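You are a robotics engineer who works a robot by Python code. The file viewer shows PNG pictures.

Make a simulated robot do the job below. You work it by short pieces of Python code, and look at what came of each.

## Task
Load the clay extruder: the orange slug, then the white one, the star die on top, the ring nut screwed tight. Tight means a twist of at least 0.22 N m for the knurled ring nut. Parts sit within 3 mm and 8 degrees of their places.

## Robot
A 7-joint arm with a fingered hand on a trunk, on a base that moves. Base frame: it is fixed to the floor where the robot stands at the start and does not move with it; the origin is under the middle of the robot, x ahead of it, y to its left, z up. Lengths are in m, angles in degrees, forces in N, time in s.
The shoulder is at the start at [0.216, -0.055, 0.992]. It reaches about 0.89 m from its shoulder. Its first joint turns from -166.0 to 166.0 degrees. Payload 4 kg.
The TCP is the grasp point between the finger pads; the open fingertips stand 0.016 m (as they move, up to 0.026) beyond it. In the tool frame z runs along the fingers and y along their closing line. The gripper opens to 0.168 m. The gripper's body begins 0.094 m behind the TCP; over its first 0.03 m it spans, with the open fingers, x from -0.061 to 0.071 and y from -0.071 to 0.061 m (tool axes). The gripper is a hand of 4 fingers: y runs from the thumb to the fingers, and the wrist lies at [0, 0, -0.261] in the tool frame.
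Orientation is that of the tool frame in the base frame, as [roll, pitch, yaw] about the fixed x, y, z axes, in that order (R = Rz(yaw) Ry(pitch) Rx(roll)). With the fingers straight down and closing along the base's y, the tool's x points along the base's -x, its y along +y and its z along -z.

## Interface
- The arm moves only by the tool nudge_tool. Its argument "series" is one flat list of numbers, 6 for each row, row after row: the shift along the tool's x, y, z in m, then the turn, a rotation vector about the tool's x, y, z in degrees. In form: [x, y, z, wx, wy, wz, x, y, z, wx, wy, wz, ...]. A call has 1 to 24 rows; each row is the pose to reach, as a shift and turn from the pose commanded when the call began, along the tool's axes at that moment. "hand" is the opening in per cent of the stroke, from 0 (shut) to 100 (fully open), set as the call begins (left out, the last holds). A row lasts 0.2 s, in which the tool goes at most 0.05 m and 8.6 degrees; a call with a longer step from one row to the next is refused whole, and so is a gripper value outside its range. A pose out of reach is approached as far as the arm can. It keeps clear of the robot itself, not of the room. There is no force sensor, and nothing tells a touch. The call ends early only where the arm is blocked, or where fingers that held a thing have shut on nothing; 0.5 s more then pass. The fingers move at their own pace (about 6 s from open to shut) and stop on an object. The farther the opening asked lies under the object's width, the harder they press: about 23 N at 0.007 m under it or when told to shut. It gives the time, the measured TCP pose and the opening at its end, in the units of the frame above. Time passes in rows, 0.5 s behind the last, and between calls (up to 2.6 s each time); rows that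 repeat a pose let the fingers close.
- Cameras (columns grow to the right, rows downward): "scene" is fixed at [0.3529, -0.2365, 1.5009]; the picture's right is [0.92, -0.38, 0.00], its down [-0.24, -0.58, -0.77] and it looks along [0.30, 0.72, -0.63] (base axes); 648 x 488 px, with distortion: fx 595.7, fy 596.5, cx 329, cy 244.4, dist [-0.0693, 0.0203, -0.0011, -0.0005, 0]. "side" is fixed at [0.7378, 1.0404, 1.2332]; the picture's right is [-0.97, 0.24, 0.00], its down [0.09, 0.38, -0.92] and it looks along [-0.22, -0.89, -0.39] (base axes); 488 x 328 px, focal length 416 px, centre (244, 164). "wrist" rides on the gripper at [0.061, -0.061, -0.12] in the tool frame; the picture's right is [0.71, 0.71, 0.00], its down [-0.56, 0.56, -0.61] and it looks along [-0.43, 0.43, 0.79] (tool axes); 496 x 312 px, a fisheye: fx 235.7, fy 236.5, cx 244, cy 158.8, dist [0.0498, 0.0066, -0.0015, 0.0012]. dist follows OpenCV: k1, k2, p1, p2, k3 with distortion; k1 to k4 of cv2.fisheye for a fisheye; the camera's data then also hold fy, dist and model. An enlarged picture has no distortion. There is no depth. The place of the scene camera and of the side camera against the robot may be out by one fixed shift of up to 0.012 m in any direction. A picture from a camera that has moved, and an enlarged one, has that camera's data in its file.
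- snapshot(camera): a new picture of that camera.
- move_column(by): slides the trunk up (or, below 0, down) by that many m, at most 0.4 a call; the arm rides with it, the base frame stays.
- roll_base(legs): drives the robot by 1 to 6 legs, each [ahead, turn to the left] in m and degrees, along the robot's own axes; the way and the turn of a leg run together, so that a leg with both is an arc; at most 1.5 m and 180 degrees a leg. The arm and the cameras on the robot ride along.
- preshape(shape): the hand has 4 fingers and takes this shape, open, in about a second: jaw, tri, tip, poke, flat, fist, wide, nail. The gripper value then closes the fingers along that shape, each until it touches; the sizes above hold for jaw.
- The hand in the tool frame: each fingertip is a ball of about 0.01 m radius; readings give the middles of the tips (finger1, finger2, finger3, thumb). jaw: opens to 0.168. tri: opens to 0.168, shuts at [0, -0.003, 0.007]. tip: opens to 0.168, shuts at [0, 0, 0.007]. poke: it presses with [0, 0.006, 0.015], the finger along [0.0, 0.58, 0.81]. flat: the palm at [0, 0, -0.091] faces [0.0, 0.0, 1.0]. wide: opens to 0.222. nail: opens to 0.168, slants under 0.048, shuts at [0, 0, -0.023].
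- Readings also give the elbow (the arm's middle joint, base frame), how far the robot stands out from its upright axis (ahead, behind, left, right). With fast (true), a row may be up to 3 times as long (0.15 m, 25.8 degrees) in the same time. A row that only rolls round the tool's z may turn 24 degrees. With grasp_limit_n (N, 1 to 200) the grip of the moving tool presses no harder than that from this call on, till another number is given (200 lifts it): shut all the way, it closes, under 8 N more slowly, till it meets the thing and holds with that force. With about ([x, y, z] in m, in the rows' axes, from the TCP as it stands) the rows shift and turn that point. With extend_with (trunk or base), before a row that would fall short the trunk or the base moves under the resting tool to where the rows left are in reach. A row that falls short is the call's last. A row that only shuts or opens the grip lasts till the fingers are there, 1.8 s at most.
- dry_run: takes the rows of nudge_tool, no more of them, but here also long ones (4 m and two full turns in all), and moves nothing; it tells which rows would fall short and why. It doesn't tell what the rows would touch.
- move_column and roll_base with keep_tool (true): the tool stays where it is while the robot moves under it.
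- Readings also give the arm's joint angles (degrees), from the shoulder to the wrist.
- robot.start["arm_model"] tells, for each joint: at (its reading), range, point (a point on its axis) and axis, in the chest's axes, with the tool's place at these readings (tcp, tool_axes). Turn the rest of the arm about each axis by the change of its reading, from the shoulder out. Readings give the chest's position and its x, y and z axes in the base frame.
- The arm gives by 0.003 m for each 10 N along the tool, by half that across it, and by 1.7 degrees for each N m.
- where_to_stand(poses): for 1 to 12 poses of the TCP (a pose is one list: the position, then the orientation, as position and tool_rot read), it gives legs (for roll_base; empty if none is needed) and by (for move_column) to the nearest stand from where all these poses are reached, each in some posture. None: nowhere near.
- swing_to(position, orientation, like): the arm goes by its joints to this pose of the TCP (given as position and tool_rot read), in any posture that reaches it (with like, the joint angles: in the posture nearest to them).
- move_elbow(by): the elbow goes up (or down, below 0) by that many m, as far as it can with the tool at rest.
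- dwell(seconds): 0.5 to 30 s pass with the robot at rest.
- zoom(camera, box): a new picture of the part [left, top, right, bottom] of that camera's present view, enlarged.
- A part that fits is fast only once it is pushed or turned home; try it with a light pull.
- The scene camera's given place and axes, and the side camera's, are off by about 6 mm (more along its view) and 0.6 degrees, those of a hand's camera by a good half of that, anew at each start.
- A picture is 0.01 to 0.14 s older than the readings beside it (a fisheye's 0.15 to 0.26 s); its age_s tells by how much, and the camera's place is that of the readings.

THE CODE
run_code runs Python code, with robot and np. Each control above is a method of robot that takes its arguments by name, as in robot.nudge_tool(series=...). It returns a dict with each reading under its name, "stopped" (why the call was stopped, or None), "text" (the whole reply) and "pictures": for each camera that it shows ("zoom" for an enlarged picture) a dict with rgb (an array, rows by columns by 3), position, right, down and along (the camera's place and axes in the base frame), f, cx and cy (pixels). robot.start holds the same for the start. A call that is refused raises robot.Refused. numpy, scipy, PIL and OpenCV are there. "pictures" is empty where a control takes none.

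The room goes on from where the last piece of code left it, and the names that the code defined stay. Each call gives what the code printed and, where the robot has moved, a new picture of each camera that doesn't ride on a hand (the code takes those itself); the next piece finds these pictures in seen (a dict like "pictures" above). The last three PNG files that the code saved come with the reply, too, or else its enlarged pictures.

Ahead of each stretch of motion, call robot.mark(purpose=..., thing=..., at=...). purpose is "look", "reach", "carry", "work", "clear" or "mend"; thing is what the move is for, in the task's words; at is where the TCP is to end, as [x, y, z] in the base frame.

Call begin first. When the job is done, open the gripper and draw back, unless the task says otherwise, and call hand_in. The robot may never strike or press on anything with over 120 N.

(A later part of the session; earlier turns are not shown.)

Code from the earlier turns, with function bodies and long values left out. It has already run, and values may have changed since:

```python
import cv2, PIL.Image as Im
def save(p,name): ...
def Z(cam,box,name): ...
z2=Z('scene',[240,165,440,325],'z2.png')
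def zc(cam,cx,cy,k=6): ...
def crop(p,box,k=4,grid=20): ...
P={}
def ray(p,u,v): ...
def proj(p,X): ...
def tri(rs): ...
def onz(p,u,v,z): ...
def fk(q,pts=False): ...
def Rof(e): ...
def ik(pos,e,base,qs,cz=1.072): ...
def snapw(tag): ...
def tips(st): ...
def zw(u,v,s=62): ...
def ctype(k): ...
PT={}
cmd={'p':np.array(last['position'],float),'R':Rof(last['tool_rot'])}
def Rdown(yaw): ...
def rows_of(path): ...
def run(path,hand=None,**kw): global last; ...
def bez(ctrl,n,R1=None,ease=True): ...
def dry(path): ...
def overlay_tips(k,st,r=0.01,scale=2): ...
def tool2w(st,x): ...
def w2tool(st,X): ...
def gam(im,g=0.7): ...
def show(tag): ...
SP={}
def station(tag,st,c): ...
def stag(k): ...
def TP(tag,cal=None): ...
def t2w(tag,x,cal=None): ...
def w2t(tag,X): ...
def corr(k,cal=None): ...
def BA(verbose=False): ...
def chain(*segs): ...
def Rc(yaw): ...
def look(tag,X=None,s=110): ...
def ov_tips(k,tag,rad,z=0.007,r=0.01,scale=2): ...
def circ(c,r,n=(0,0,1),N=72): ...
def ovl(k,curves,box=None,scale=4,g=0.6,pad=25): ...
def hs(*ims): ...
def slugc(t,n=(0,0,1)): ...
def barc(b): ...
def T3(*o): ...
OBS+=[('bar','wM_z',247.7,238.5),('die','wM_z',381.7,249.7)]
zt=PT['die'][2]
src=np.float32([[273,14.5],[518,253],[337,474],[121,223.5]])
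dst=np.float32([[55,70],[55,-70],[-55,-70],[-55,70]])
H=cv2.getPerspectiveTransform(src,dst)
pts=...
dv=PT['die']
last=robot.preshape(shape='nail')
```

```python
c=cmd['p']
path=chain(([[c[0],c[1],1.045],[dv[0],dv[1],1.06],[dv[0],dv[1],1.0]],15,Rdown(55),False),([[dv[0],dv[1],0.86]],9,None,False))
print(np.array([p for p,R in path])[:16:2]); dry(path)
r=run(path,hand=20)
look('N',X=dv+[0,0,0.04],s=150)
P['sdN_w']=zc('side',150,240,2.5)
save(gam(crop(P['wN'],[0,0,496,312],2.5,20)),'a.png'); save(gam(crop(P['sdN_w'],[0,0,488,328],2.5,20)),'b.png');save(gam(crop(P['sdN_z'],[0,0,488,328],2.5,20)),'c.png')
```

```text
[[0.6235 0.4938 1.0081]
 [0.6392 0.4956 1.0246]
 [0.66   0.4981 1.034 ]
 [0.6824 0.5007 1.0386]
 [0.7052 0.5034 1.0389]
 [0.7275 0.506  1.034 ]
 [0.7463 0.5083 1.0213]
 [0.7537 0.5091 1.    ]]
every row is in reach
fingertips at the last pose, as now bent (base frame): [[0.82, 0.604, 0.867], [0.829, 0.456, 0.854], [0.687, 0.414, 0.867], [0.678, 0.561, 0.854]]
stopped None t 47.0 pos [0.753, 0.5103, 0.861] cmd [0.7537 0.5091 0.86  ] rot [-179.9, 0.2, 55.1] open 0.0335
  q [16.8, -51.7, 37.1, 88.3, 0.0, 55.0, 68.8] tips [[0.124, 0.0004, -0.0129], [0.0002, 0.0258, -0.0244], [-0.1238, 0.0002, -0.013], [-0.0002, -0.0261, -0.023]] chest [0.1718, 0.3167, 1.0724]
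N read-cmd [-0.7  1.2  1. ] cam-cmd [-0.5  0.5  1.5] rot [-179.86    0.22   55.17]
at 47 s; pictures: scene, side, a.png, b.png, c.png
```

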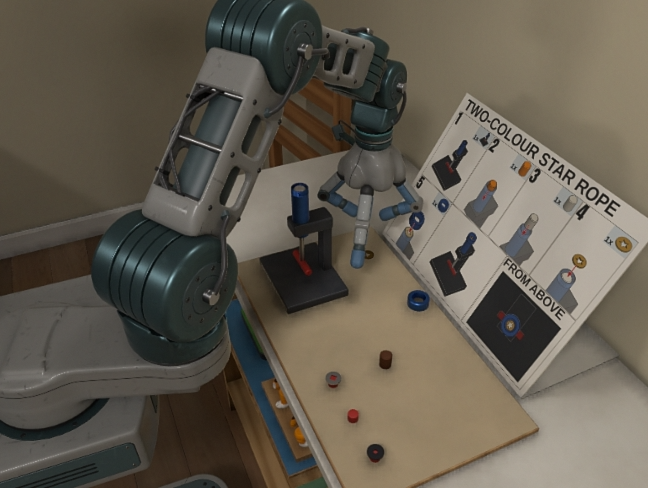

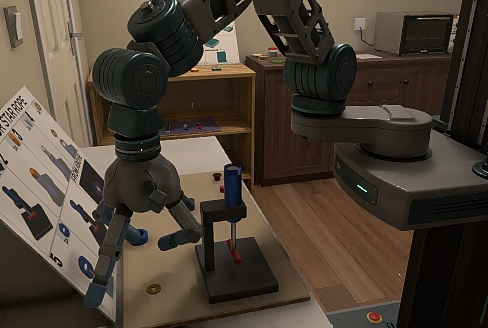

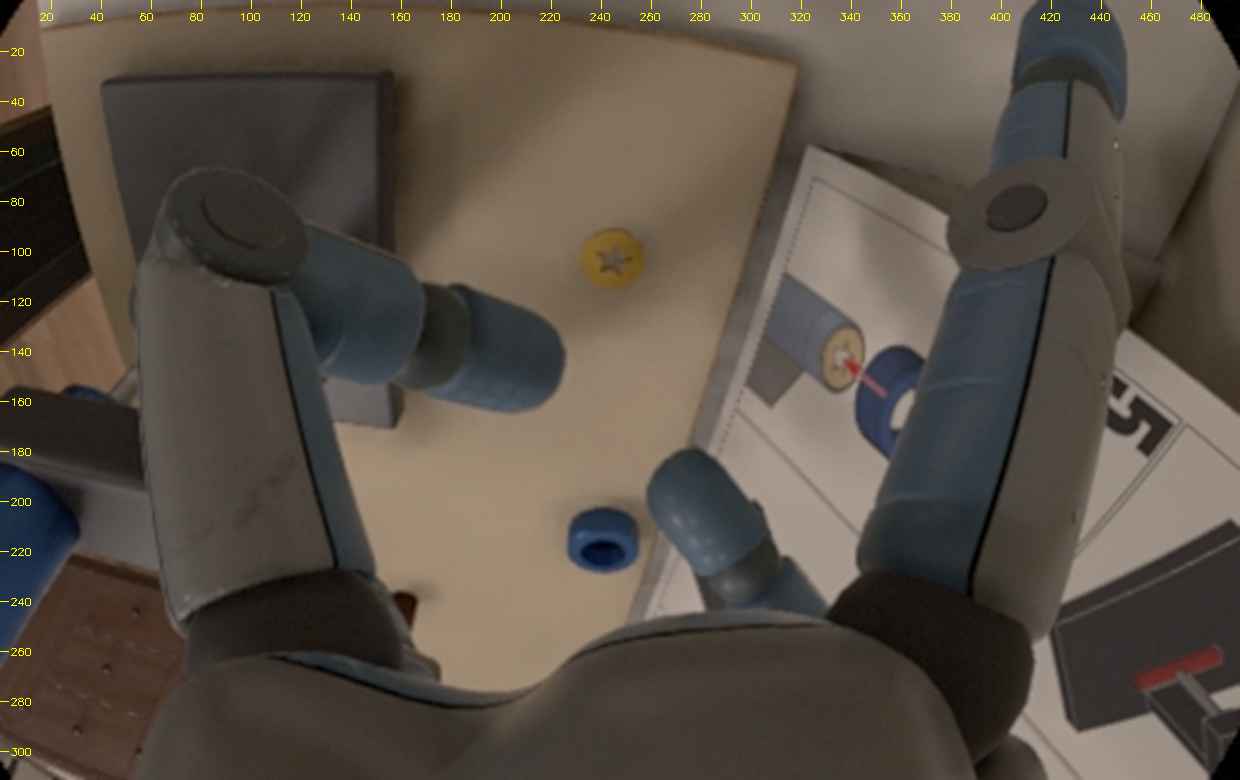

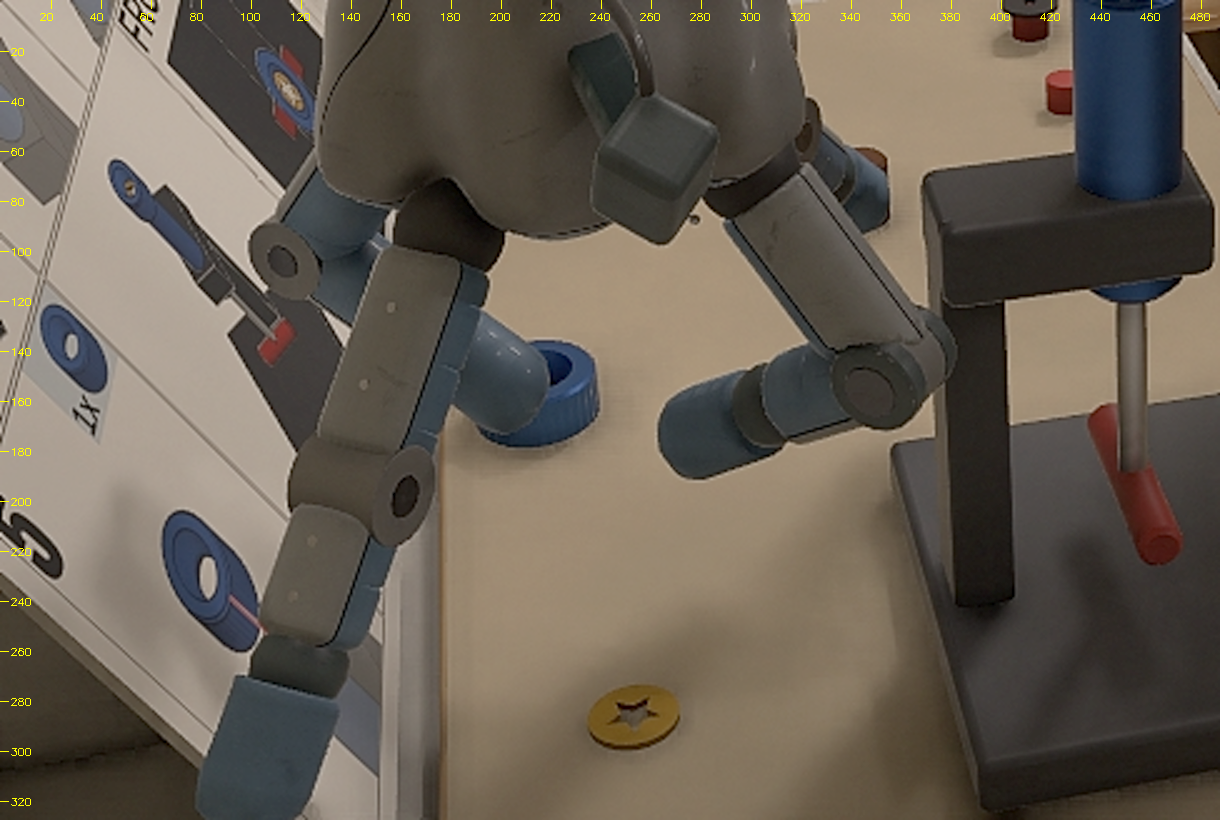

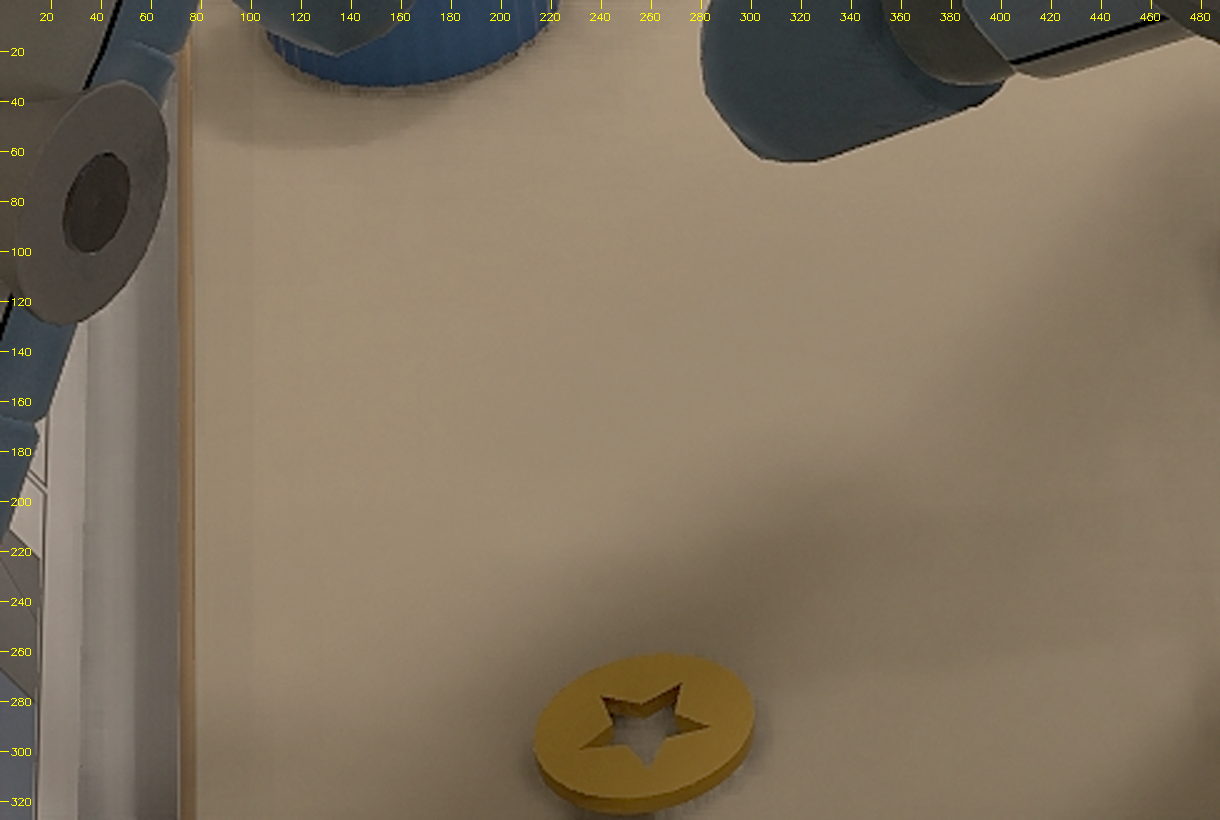

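```python
X=t2w('N',[0,0,-0.024])
u,v=proj(corr('sc0'),X)[0]; P['scN_f']=zc('scene',u,v)
u,v=proj(corr('sd0'),X)[0]; P['sdN_f']=zc('side',u+10,v)
P['wN_f']=zw(240,170,130); P['wN_die']=zw(245,103); P['wN_nut']=zw(241,215)
save(gam(crop(P['scN_f'],[0,80,648,400],2.5,20)),'a.png'); save(gam(crop(P['sdN_f'],[0,40,488,260],3,20)),'b.png')
save(hs(gam(crop(P['wN_f'],[0,0,496,496],1.5,20)),gam(crop(P['wN_die'],[120,120,380,380],2,20)),gam(crop(P['wN_nut'],[120,120,380,380],2,20))),'c.png')
```

```text
at 47 s; pictures: a.png, b.png, c.png
```

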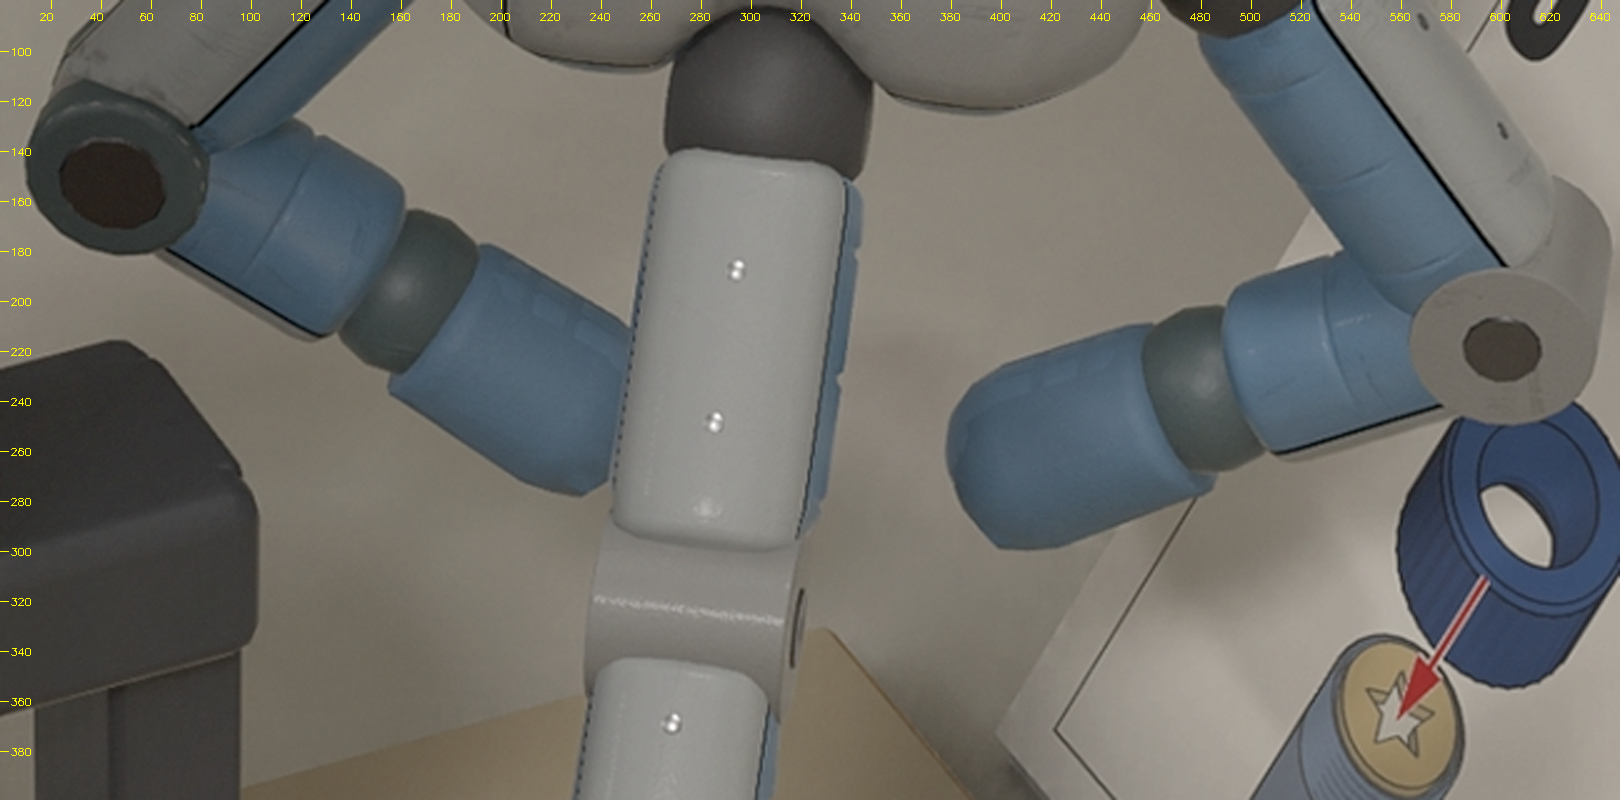

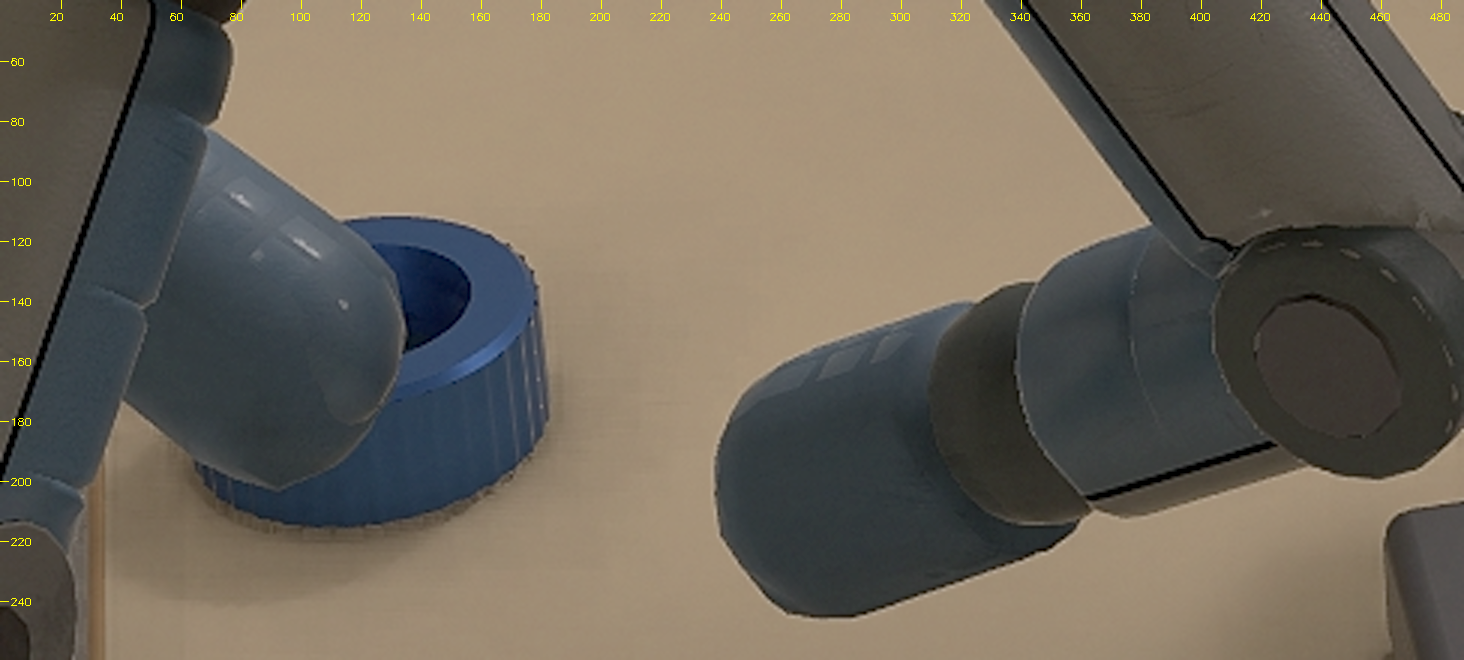

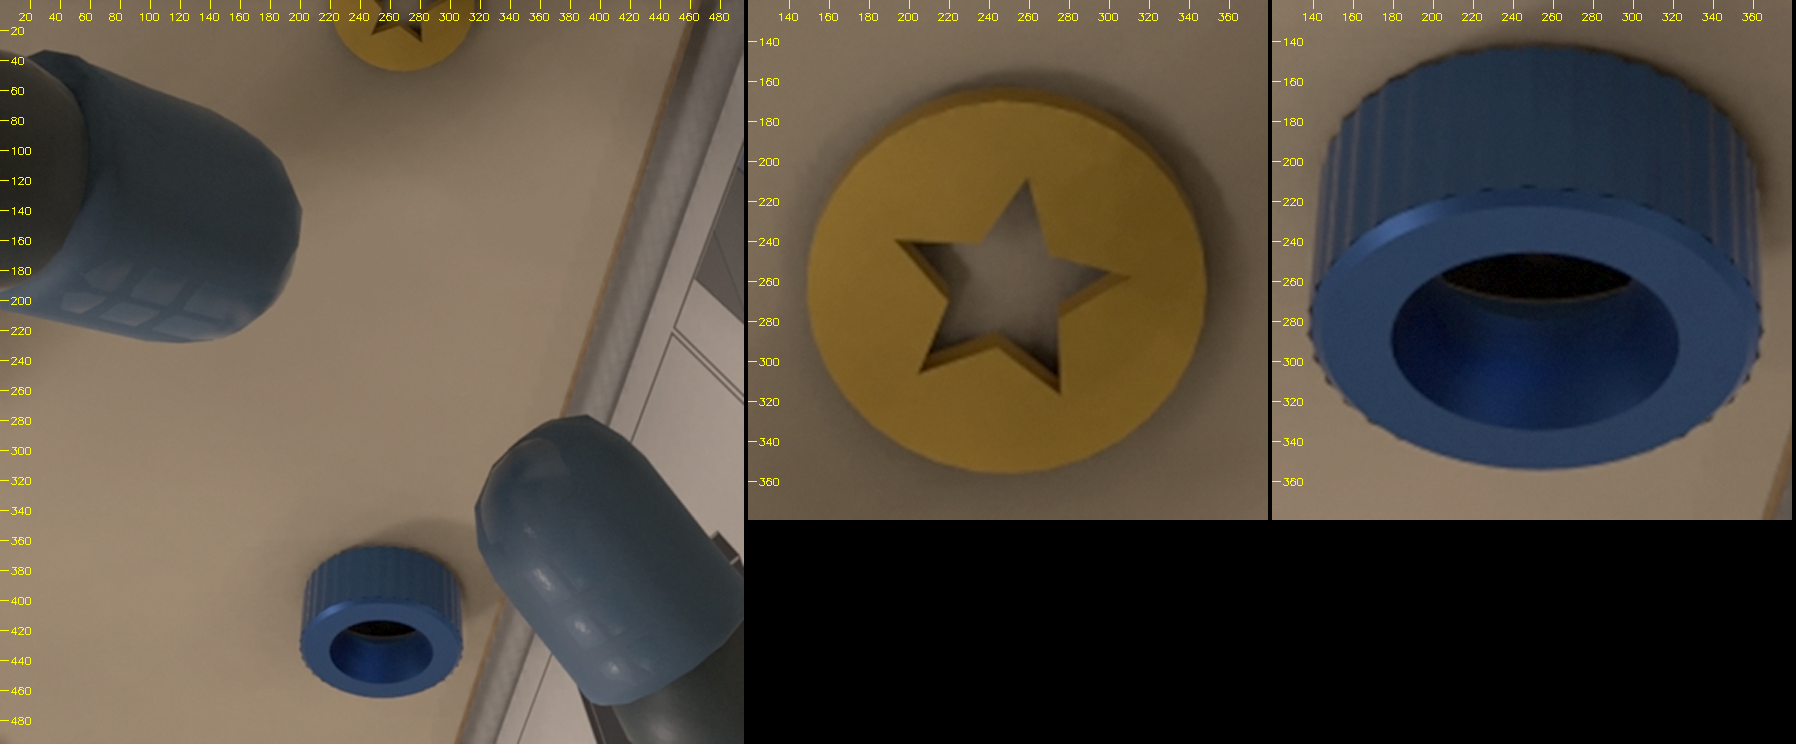

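```python
OBS+=[('die','wN_die',248.7,262.3),('nut','wN_nut',251,290.5)]
BA()
def ontool(k,tag,u,v,ax,val):
    o,d=ray(corr(k),u,v); o=w2t(tag,o); d=SP[tag]['R'].T@d; return o+d*(val-o[ax])/d[ax]
for w_ in (0.010,0.012):
    print('thumb hub',ontool('scN_f','N',44.5,153,0,-w_),ontool('sdN_f','N',443,161,0,w_))
    print('f2 hub',ontool('scN_f','N',600.5,219,0,-w_),ontool('sdN_w','N',113,104.5,0,w_))
print('f2 corner',ontool('sdN_f','N',93,202,0,0.005),ontool('scN_f','N',400,298,0,-0.0),ontool('scN_f','N',410,299,0,-0.005))
print('f2 front',ontool('scN_f','N',378,258,0,0))
print('th corner',ontool('scN_f','N',231,277,0,-0.004),ontool('sdN_f','N',263,244,0,0))
print('die in tool',w2t('N',PT['die']))
# jaw pose K: finger2 seen from the side camera, finger3 from the scene camera
print('K f2 corner',ontool('sdK_z','K',196,180,0,0.005),ontool('sdK_z','K',196,180,0,0.003))
print('M f2 corner',ontool('sdM_z','M',144,221,0,0.005),'f3',ontool('scM_z','M',423,314,1,-0.005))
print('K f3 hub',ontool('scK_z','K',461,123,1,-0.0105))
```

```text
cor wA_cor [-0.29  0.28]
  exc [ 0.0453 -0.5296]
  exc [0.4502 0.3928]
  exc [ 0.1488 -0.075 ]
sc [ 4.5  6.9 22.4] [0.35 0.48 0.27]
sd [-2.3 10.5 -6.5] [0.06 0.12 0.  ]
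w [ 0.4 -1.   1.5] [-0.19 -0.19 -0.13]
A d [-0.15  0.04 -0.14] true-cmd [-0.47 -0.58  0.13]
B d [-0.67  0.12 -0.16] true-cmd [-1.53 -0.93 -0.53]
C d [-0.23 -0.43 -0.19] true-cmd [-0.44 -1.05  0.08]
D d [0.23 0.47 0.21] true-cmd [-0.04  0.49  0.47]
E d [-0. -0. -0.] true-cmd [-0.5  -0.63  0.59]
F d [-0.27  0.12 -0.22] true-cmd [-1.48  0.52 -0.02]
G d [-0.  0.  0.] true-cmd [-1.29 -0.33  1.22]
H d [ 0.48 -0.4   0.35] true-cmd [ 0.79 -0.25  1.07]
I d [ 0.65 -0.17  0.48] true-cmd [ 0.6  -0.78  0.7 ]
J d [ 0. -0.  0.] true-cmd [-0.18 -0.69  0.39]
K d [-0. -0.  0.] true-cmd [-0.47 -1.29  0.38]
L d [-0. -0. -0.] true-cmd [-0.29 -0.72  0.73]
M d [ 0.16 -0.22  0.09] true-cmd [-0.28 -0.81  0.88]
N d [-0.25  0.4  -0.33] true-cmd [-0.62  0.92  0.39]
cost 26.130283144695778
bar [0.6217 0.4935 0.978 ]
brown [0.6659 0.2694 0.8125]
cor [0.5216 0.5795 0.7884]
cor2 [0.8074 0.0892 0.7883]
die [0.7537 0.5089 0.7903]
nut [0.7752 0.363  0.8037]
orange [0.6914 0.1365 0.8126]
orange2 [0.7451 0.1329 0.8124]
sF [0.621  0.4951 1.0152]
white [0.7211 0.1974 0.8125]
thumb hub [-0.01   -0.079  -0.0508] [ 0.01   -0.0778 -0.0499]
f2 hub [-0.01    0.0781 -0.0512] [ 0.01    0.0796 -0.05  ]
thumb hub [-0.012  -0.0786 -0.0522] [ 0.012  -0.0789 -0.0514]
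f2 hub [-0.012   0.0782 -0.0526] [ 0.012   0.0777 -0.0515]
f2 corner [ 0.005  0.025 -0.011] [ 0.      0.0236 -0.0085] [-0.005   0.0269 -0.0122]
f2 front [ 0.      0.0165 -0.0216]
th corner [-0.004  -0.0252 -0.0114] [ 0.     -0.0204 -0.0064]
die in tool [-0.0004  0.0013  0.0701]
K f2 corner [0.005  0.0198 0.0186] [0.003  0.0181 0.0197]
M f2 corner [0.005  0.0372 0.0186] f3 [-0.037  -0.005   0.0182]
K f3 hub [-0.0523 -0.0105 -0.041 ]
at 47 s; pictures: none, as the robot has not moved
```

```python
P['wN_sh']=zw(330,75,120); P['wN_sh2']=zw(310,160,90); P['wN_b']=zw(130,60,120)
save(hs(gam(crop(P['wN_sh'],[0,0,496,496],1.6,20)),gam(crop(P['wN_sh2'],[0,0,496,496],1.6,20))),'a.png')
P['sc_sh']=z2
save(gam(crop(P['sc_sh'],[400,0,648,400],3,20)),'b.png')
p=corr('sd_cor'); c0=PT['cor']
for dz in (0.008,0.009,0.010,0.012): print(dz,proj(p,[c0+[0.005,0.0015,-dz],c0+[0.015,0.0017,-dz]]).round(1).tolist())
save(gam(crop(P['sd_cor'],[280,160,400,250],8,10)),'c.png')
```

```text
0.008 [[342.2, 214.8], [305.9, 221.8]]
0.009 [[342.0, 217.8], [305.7, 224.9]]
0.01 [[341.7, 220.9], [305.5, 228.0]]
0.012 [[341.3, 227.0], [305.1, 234.1]]
at 47 s; pictures: a.png, b.png, c.png
```

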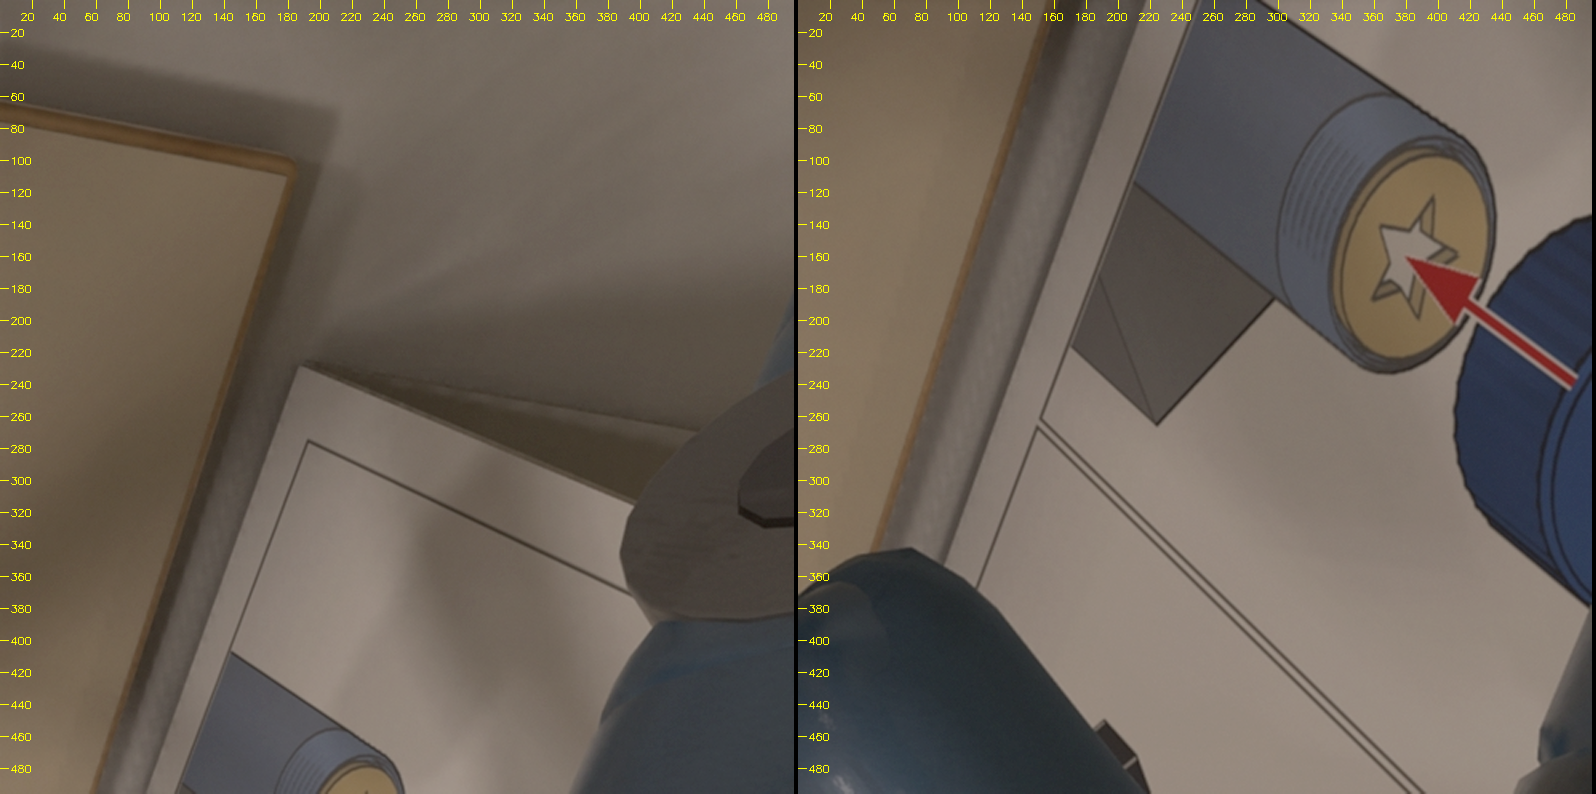

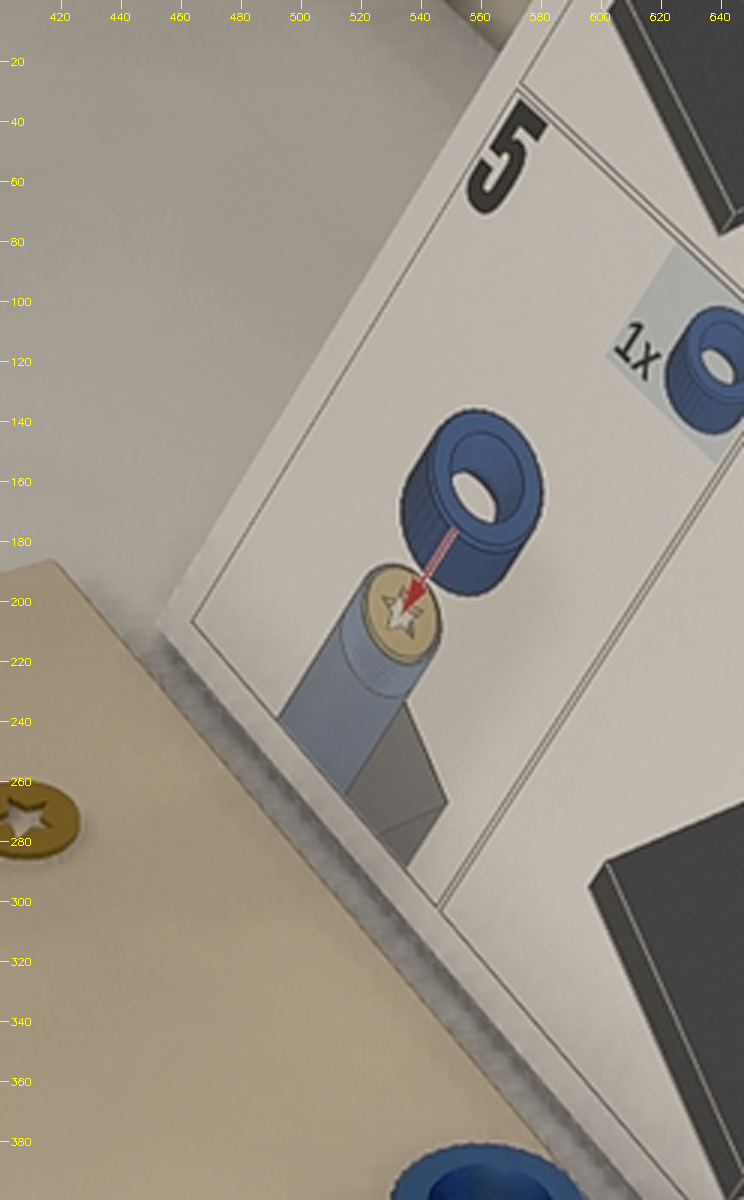

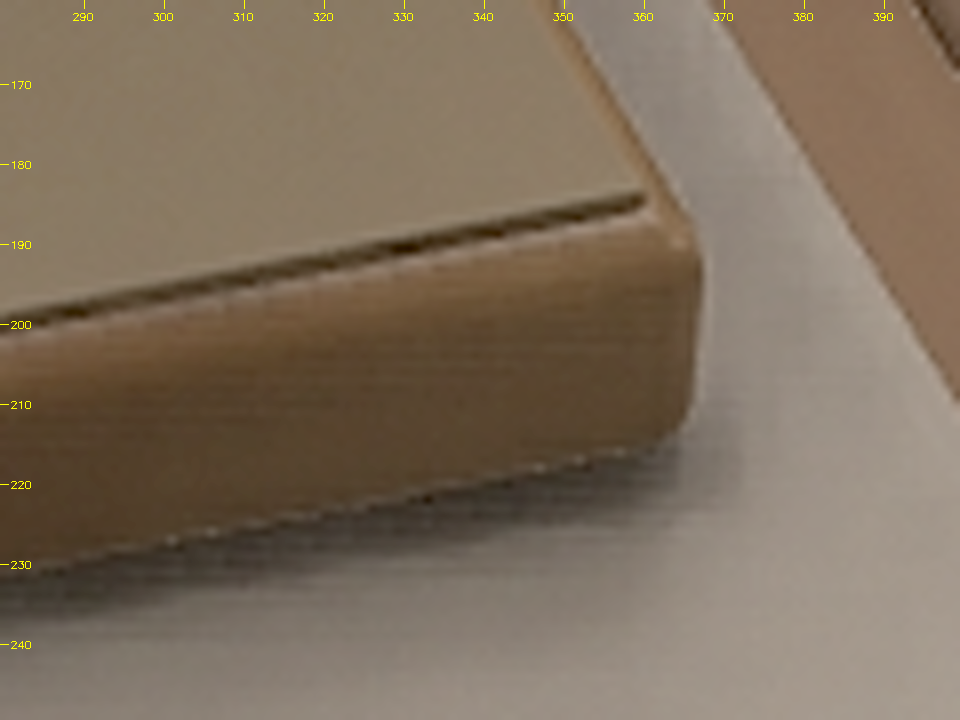

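```python
A1=T3(('sc_sh',463.5,206.7),('wN_sh',192.5,275)); A2=T3(('sc_sh',545,301.5),('wN_sh2',151.5,261)); A3=T3(('sc_sh',533.5,204.5),('wN_sh2',379.5,160)); A4=T3(('sc_sh',452,207),('wN_sh',187,228))
A5=T3(('sc_sh',573,28),('wN',471,167))
C3=T3(('sc_sh',416,186),('wN_sh',178.5,110))
print(A1,A2,A3,A4,A5,'board corner',C3)
Q=np.array([A1,A2,A3,A4,A5,[0.965,0.1547,1.0432]]); m=Q.mean(0); n=np.linalg.svd(Q-m)[2][2]; n*=-np.sign(n[0]); print(n,((Q-m)@n*1000).round(1))
SH=(m,n)
dv=PT['die']
for yaw in (50,53,55,58):
  for tilt in (0,2.3):
    R=Rdown(yaw)@Rof([0,-tilt,0]); T=np.array([dv[0],dv[1],0.7978])-R@[0,0,-0.0237]
    k=T+R@[0,0.0785,-0.051]; a=abs(n@R[:,0])
    print(yaw,tilt,'knuckle clr',round(((k-m)@n-0.0105*a-0.0105*(1-a*a)**.5)*1000,1),'f1',T+R@[.124,0,-.013],'f3',T+R@[-.124,0,-.013])
```

```text
res mm [0.12 0.12]
res mm [0.16 0.16]
res mm [0.05 0.05]
res mm [0.13 0.13]
res mm [1.01 1.01]
res mm [0.21 0.21]
[0.8139 0.5525 0.7899] [0.816  0.4532 0.7899] [0.8329 0.5031 0.8209] [0.8105 0.5615 0.7842] [0.8795 0.5538 0.9026] board corner [0.797  0.5849 0.7885]
[-0.8663 -0.0105  0.4995] [ 0.4 -0.4 -0.1  0.3 -0.2  0.1]
50 0 knuckle clr 4.4 f1 [0.8334 0.6038 0.7871] f3 [0.674  0.4139 0.7871]
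50 2.3 knuckle clr 3.7 f1 [0.833  0.6034 0.7821] f3 [0.6737 0.4136 0.7921]
53 0 knuckle clr 2.3 f1 [0.8283 0.6079 0.7871] f3 [0.679  0.4098 0.7871]
53 2.3 knuckle clr 1.6 f1 [0.828  0.6075 0.7821] f3 [0.6788 0.4096 0.7921]
55 0 knuckle clr 1.0 f1 [0.8248 0.6104 0.7871] f3 [0.6825 0.4073 0.7871]
55 2.3 knuckle clr 0.3 f1 [0.8245 0.61   0.7821] f3 [0.6824 0.407  0.7921]
58 0 knuckle clr -0.9 f1 [0.8194 0.614  0.7871] f3 [0.688  0.4037 0.7871]
58 2.3 knuckle clr -1.5 f1 [0.8191 0.6136 0.7821] f3 [0.6878 0.4034 0.7921]
at 47 s; pictures: none, as the robot has not moved
```

```python
robot.mark(purpose='reach',thing='star die',at=[dv[0],dv[1],0.805])
last=robot.preshape(shape='tip'); print(last['stopped'],last['fingertips'])
c=cmd['p']; t=np.array([dv[0]+0.0003,dv[1]-0.0003,0.811])
path=chain(([[t[0],t[1],0.848]],12,Rdown(75),False),([t],11,None,False))
r=run(path,hand=16)
look('O',X=dv,s=90); show('O')
```

```text
None [[0.124, 0.0004, -0.0129], [0.0005, 0.0919, 0.0075], [-0.1238, 0.0002, -0.013], [-0.0003, -0.0918, 0.0071]]
stopped None t 52.8 pos [0.7542, 0.5082, 0.813] cmd [0.754  0.5086 0.811 ] rot [-179.9, 0.2, 75.0] open 0.0258
  q [19.6, -55.0, 44.0, 87.3, 0.0, 48.9, 49.3] tips [[0.1247, 0.0001, -0.0126], [-0.0003, 0.023, 0.0073], [-0.1253, 0.0004, -0.0129], [-0.0003, -0.023, 0.0071]] chest [0.172, 0.3168, 1.073]
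O read-cmd [ 0.2 -0.4  2. ] cam-cmd [-0.9 -0.5  1.1] rot [-179.86    0.13   74.99]
at 53 s; pictures: scene, side, a.png, b.png, c.png
```

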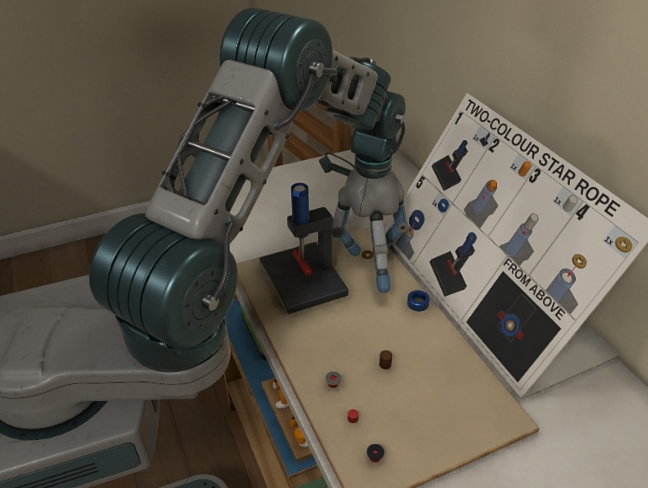

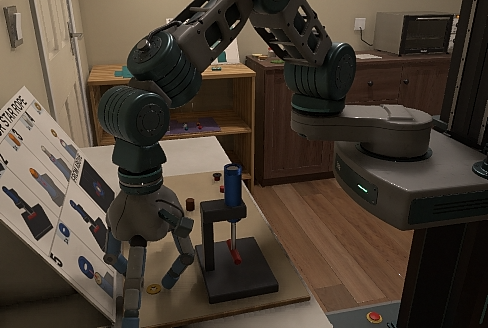

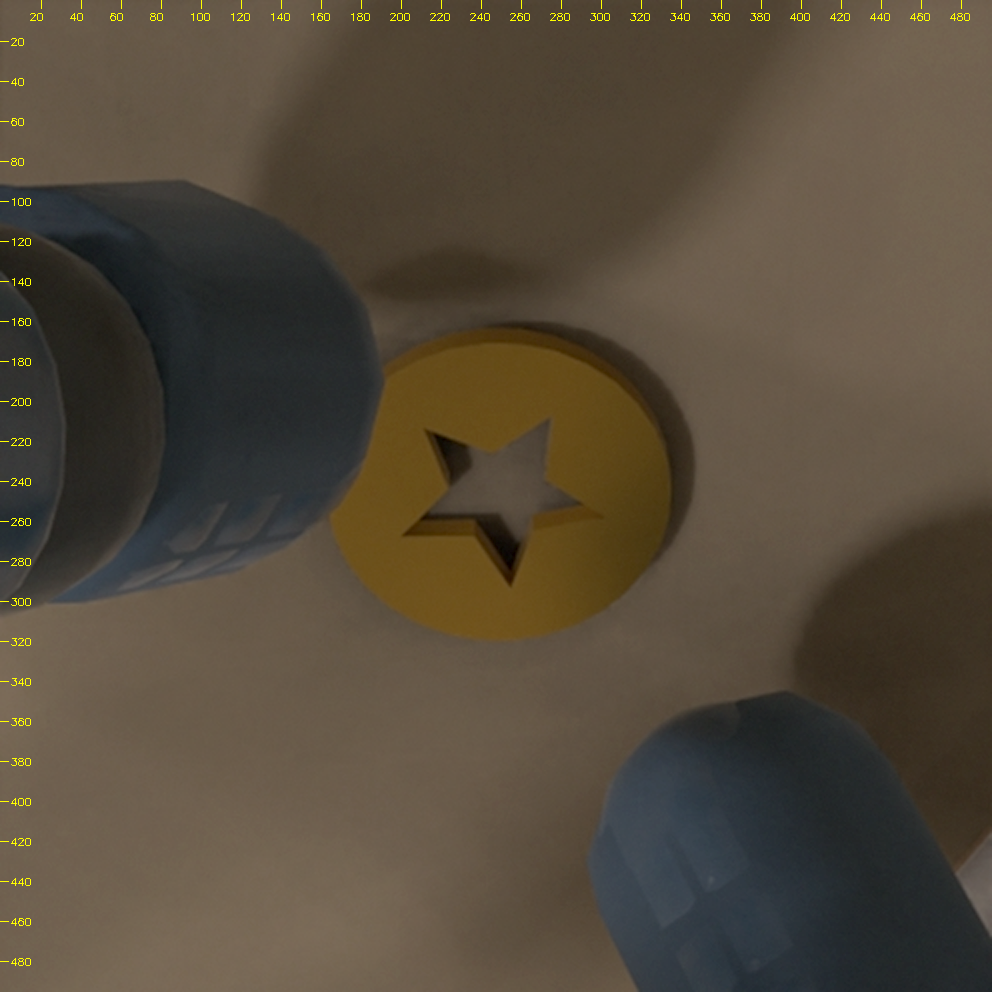

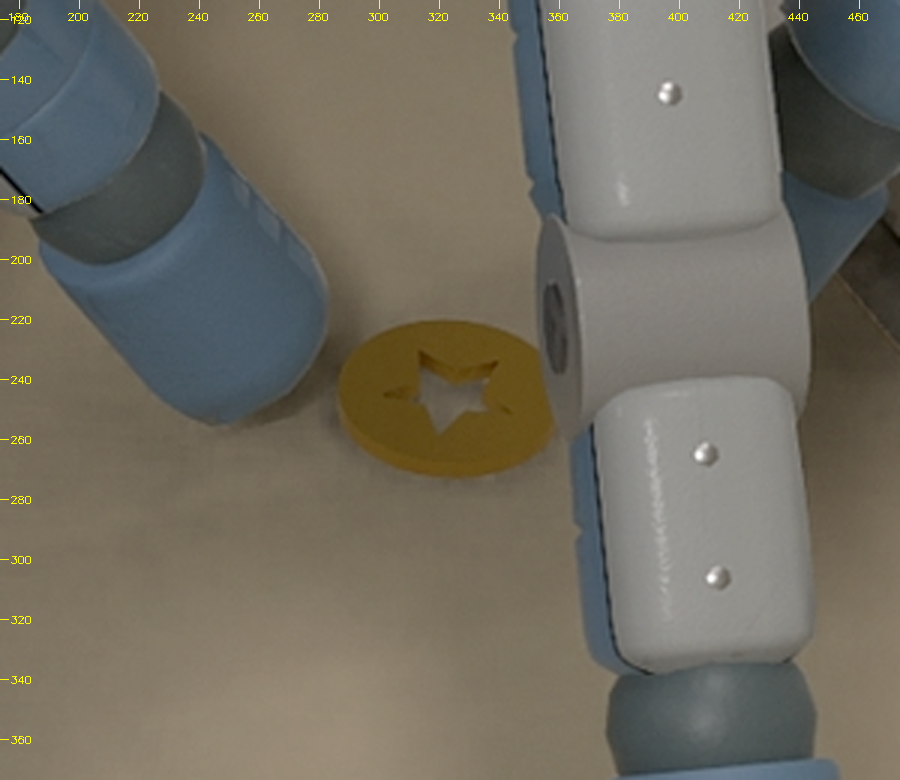

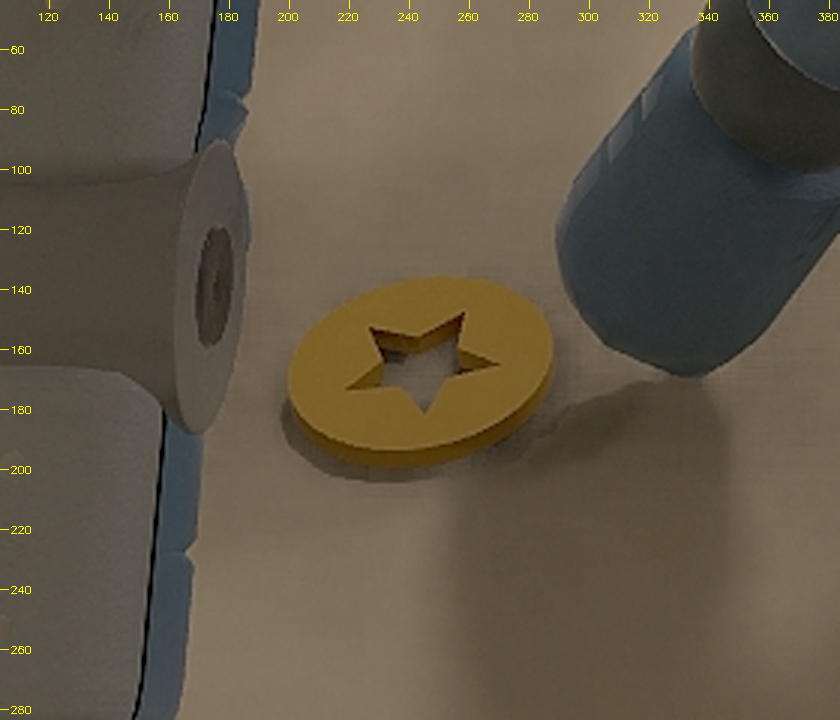

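```python
OBS+=[('die','wO_z',249,244.7)]
BA()
print('die in tool',w2t('O',PT['die']))
d=PT['die']-t2w('O',[0,0,0.015]); print(d)
c=cmd['p']; t=np.array([c[0]+d[0],c[1]+d[1],0.8035])
r=run([(t+[0,0,z],cmd['R']) for z in (0.004,0.0015,0)])
look('Q',X=dv,s=90); show('Q')
```

```text
cor wA_cor [-0.23  0.3 ]
   tB1 sdB_f [0.29 0.07]
  exc [ 0.0841 -0.6109]
  exc [0.4728 0.3232]
  exc [ 0.183  -0.1532]
sc [ 5.1  6.8 22.2] [0.35 0.44 0.26]
sd [-2.1 10.8 -6.9] [ 0.07  0.11 -0.03]
w [ 0.3 -0.9  1.5] [-0.16 -0.16 -0.16]
A d [-0.22  0.06 -0.13] true-cmd [-0.53 -0.55  0.14]
B d [-0.58  0.09 -0.27] true-cmd [-1.44 -0.97 -0.64]
C d [-0.24 -0.41 -0.22] true-cmd [-0.46 -1.03  0.05]
D d [0.23 0.45 0.21] true-cmd [-0.03  0.47  0.47]
E d [ 0.  0. -0.] true-cmd [-0.5  -0.63  0.59]
F d [-0.32  0.22 -0.28] true-cmd [-1.54  0.62 -0.08]
G d [-0.  0.  0.] true-cmd [-1.29 -0.33  1.22]
H d [ 0.41 -0.29  0.3 ] true-cmd [ 0.73 -0.14  1.01]
I d [ 0.63 -0.12  0.46] true-cmd [ 0.57 -0.73  0.67]
J d [-0. -0. -0.] true-cmd [-0.18 -0.69  0.39]
K d [ 0. -0. -0.] true-cmd [-0.47 -1.29  0.38]
L d [ 0. -0.  0.] true-cmd [-0.29 -0.72  0.73]
M d [ 0.09 -0.11  0.04] true-cmd [-0.35 -0.7   0.83]
N d [-0.3   0.69 -0.42] true-cmd [-0.67  1.21  0.3 ]
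O d [ 0.25 -0.64  0.41] true-cmd [ 0.11 -0.88  1.38]
cost 27.50891226422126
bar [0.6217 0.4936 0.9779]
brown [0.666  0.2695 0.8123]
cor [0.5214 0.5796 0.7882]
cor2 [0.8076 0.0892 0.7881]
die [0.7536 0.5091 0.79  ]
nut [0.7753 0.3631 0.8035]
orange [0.6915 0.1365 0.8125]
orange2 [0.7453 0.1329 0.8122]
sF [0.621  0.4952 1.0151]
white [0.7212 0.1974 0.8123]
die in tool [ 0.0013 -0.0007  0.0224]
[-0.0004  0.0015 -0.0074]
stopped None t 53.6 pos [0.754, 0.5089, 0.8078] cmd [0.7536 0.51   0.8035] rot [-180.0, 0.1, 75.0] open 0.0261
  q [19.6, -55.0, 44.6, 87.4, 0.0, 48.1, 49.4] tips [[0.1247, 0.0001, -0.0126], [-0.0003, 0.023, 0.0073], [-0.1253, 0.0004, -0.0129], [-0.0003, -0.023, 0.0071]] chest [0.1703, 0.3161, 1.0721]
Q read-cmd [ 0.4 -1.1  4.3] cam-cmd [-1.  -2.1  4.3] rot [-179.97    0.1    75.  ]
at 54 s; pictures: scene, side, a.png, b.png, c.png
```

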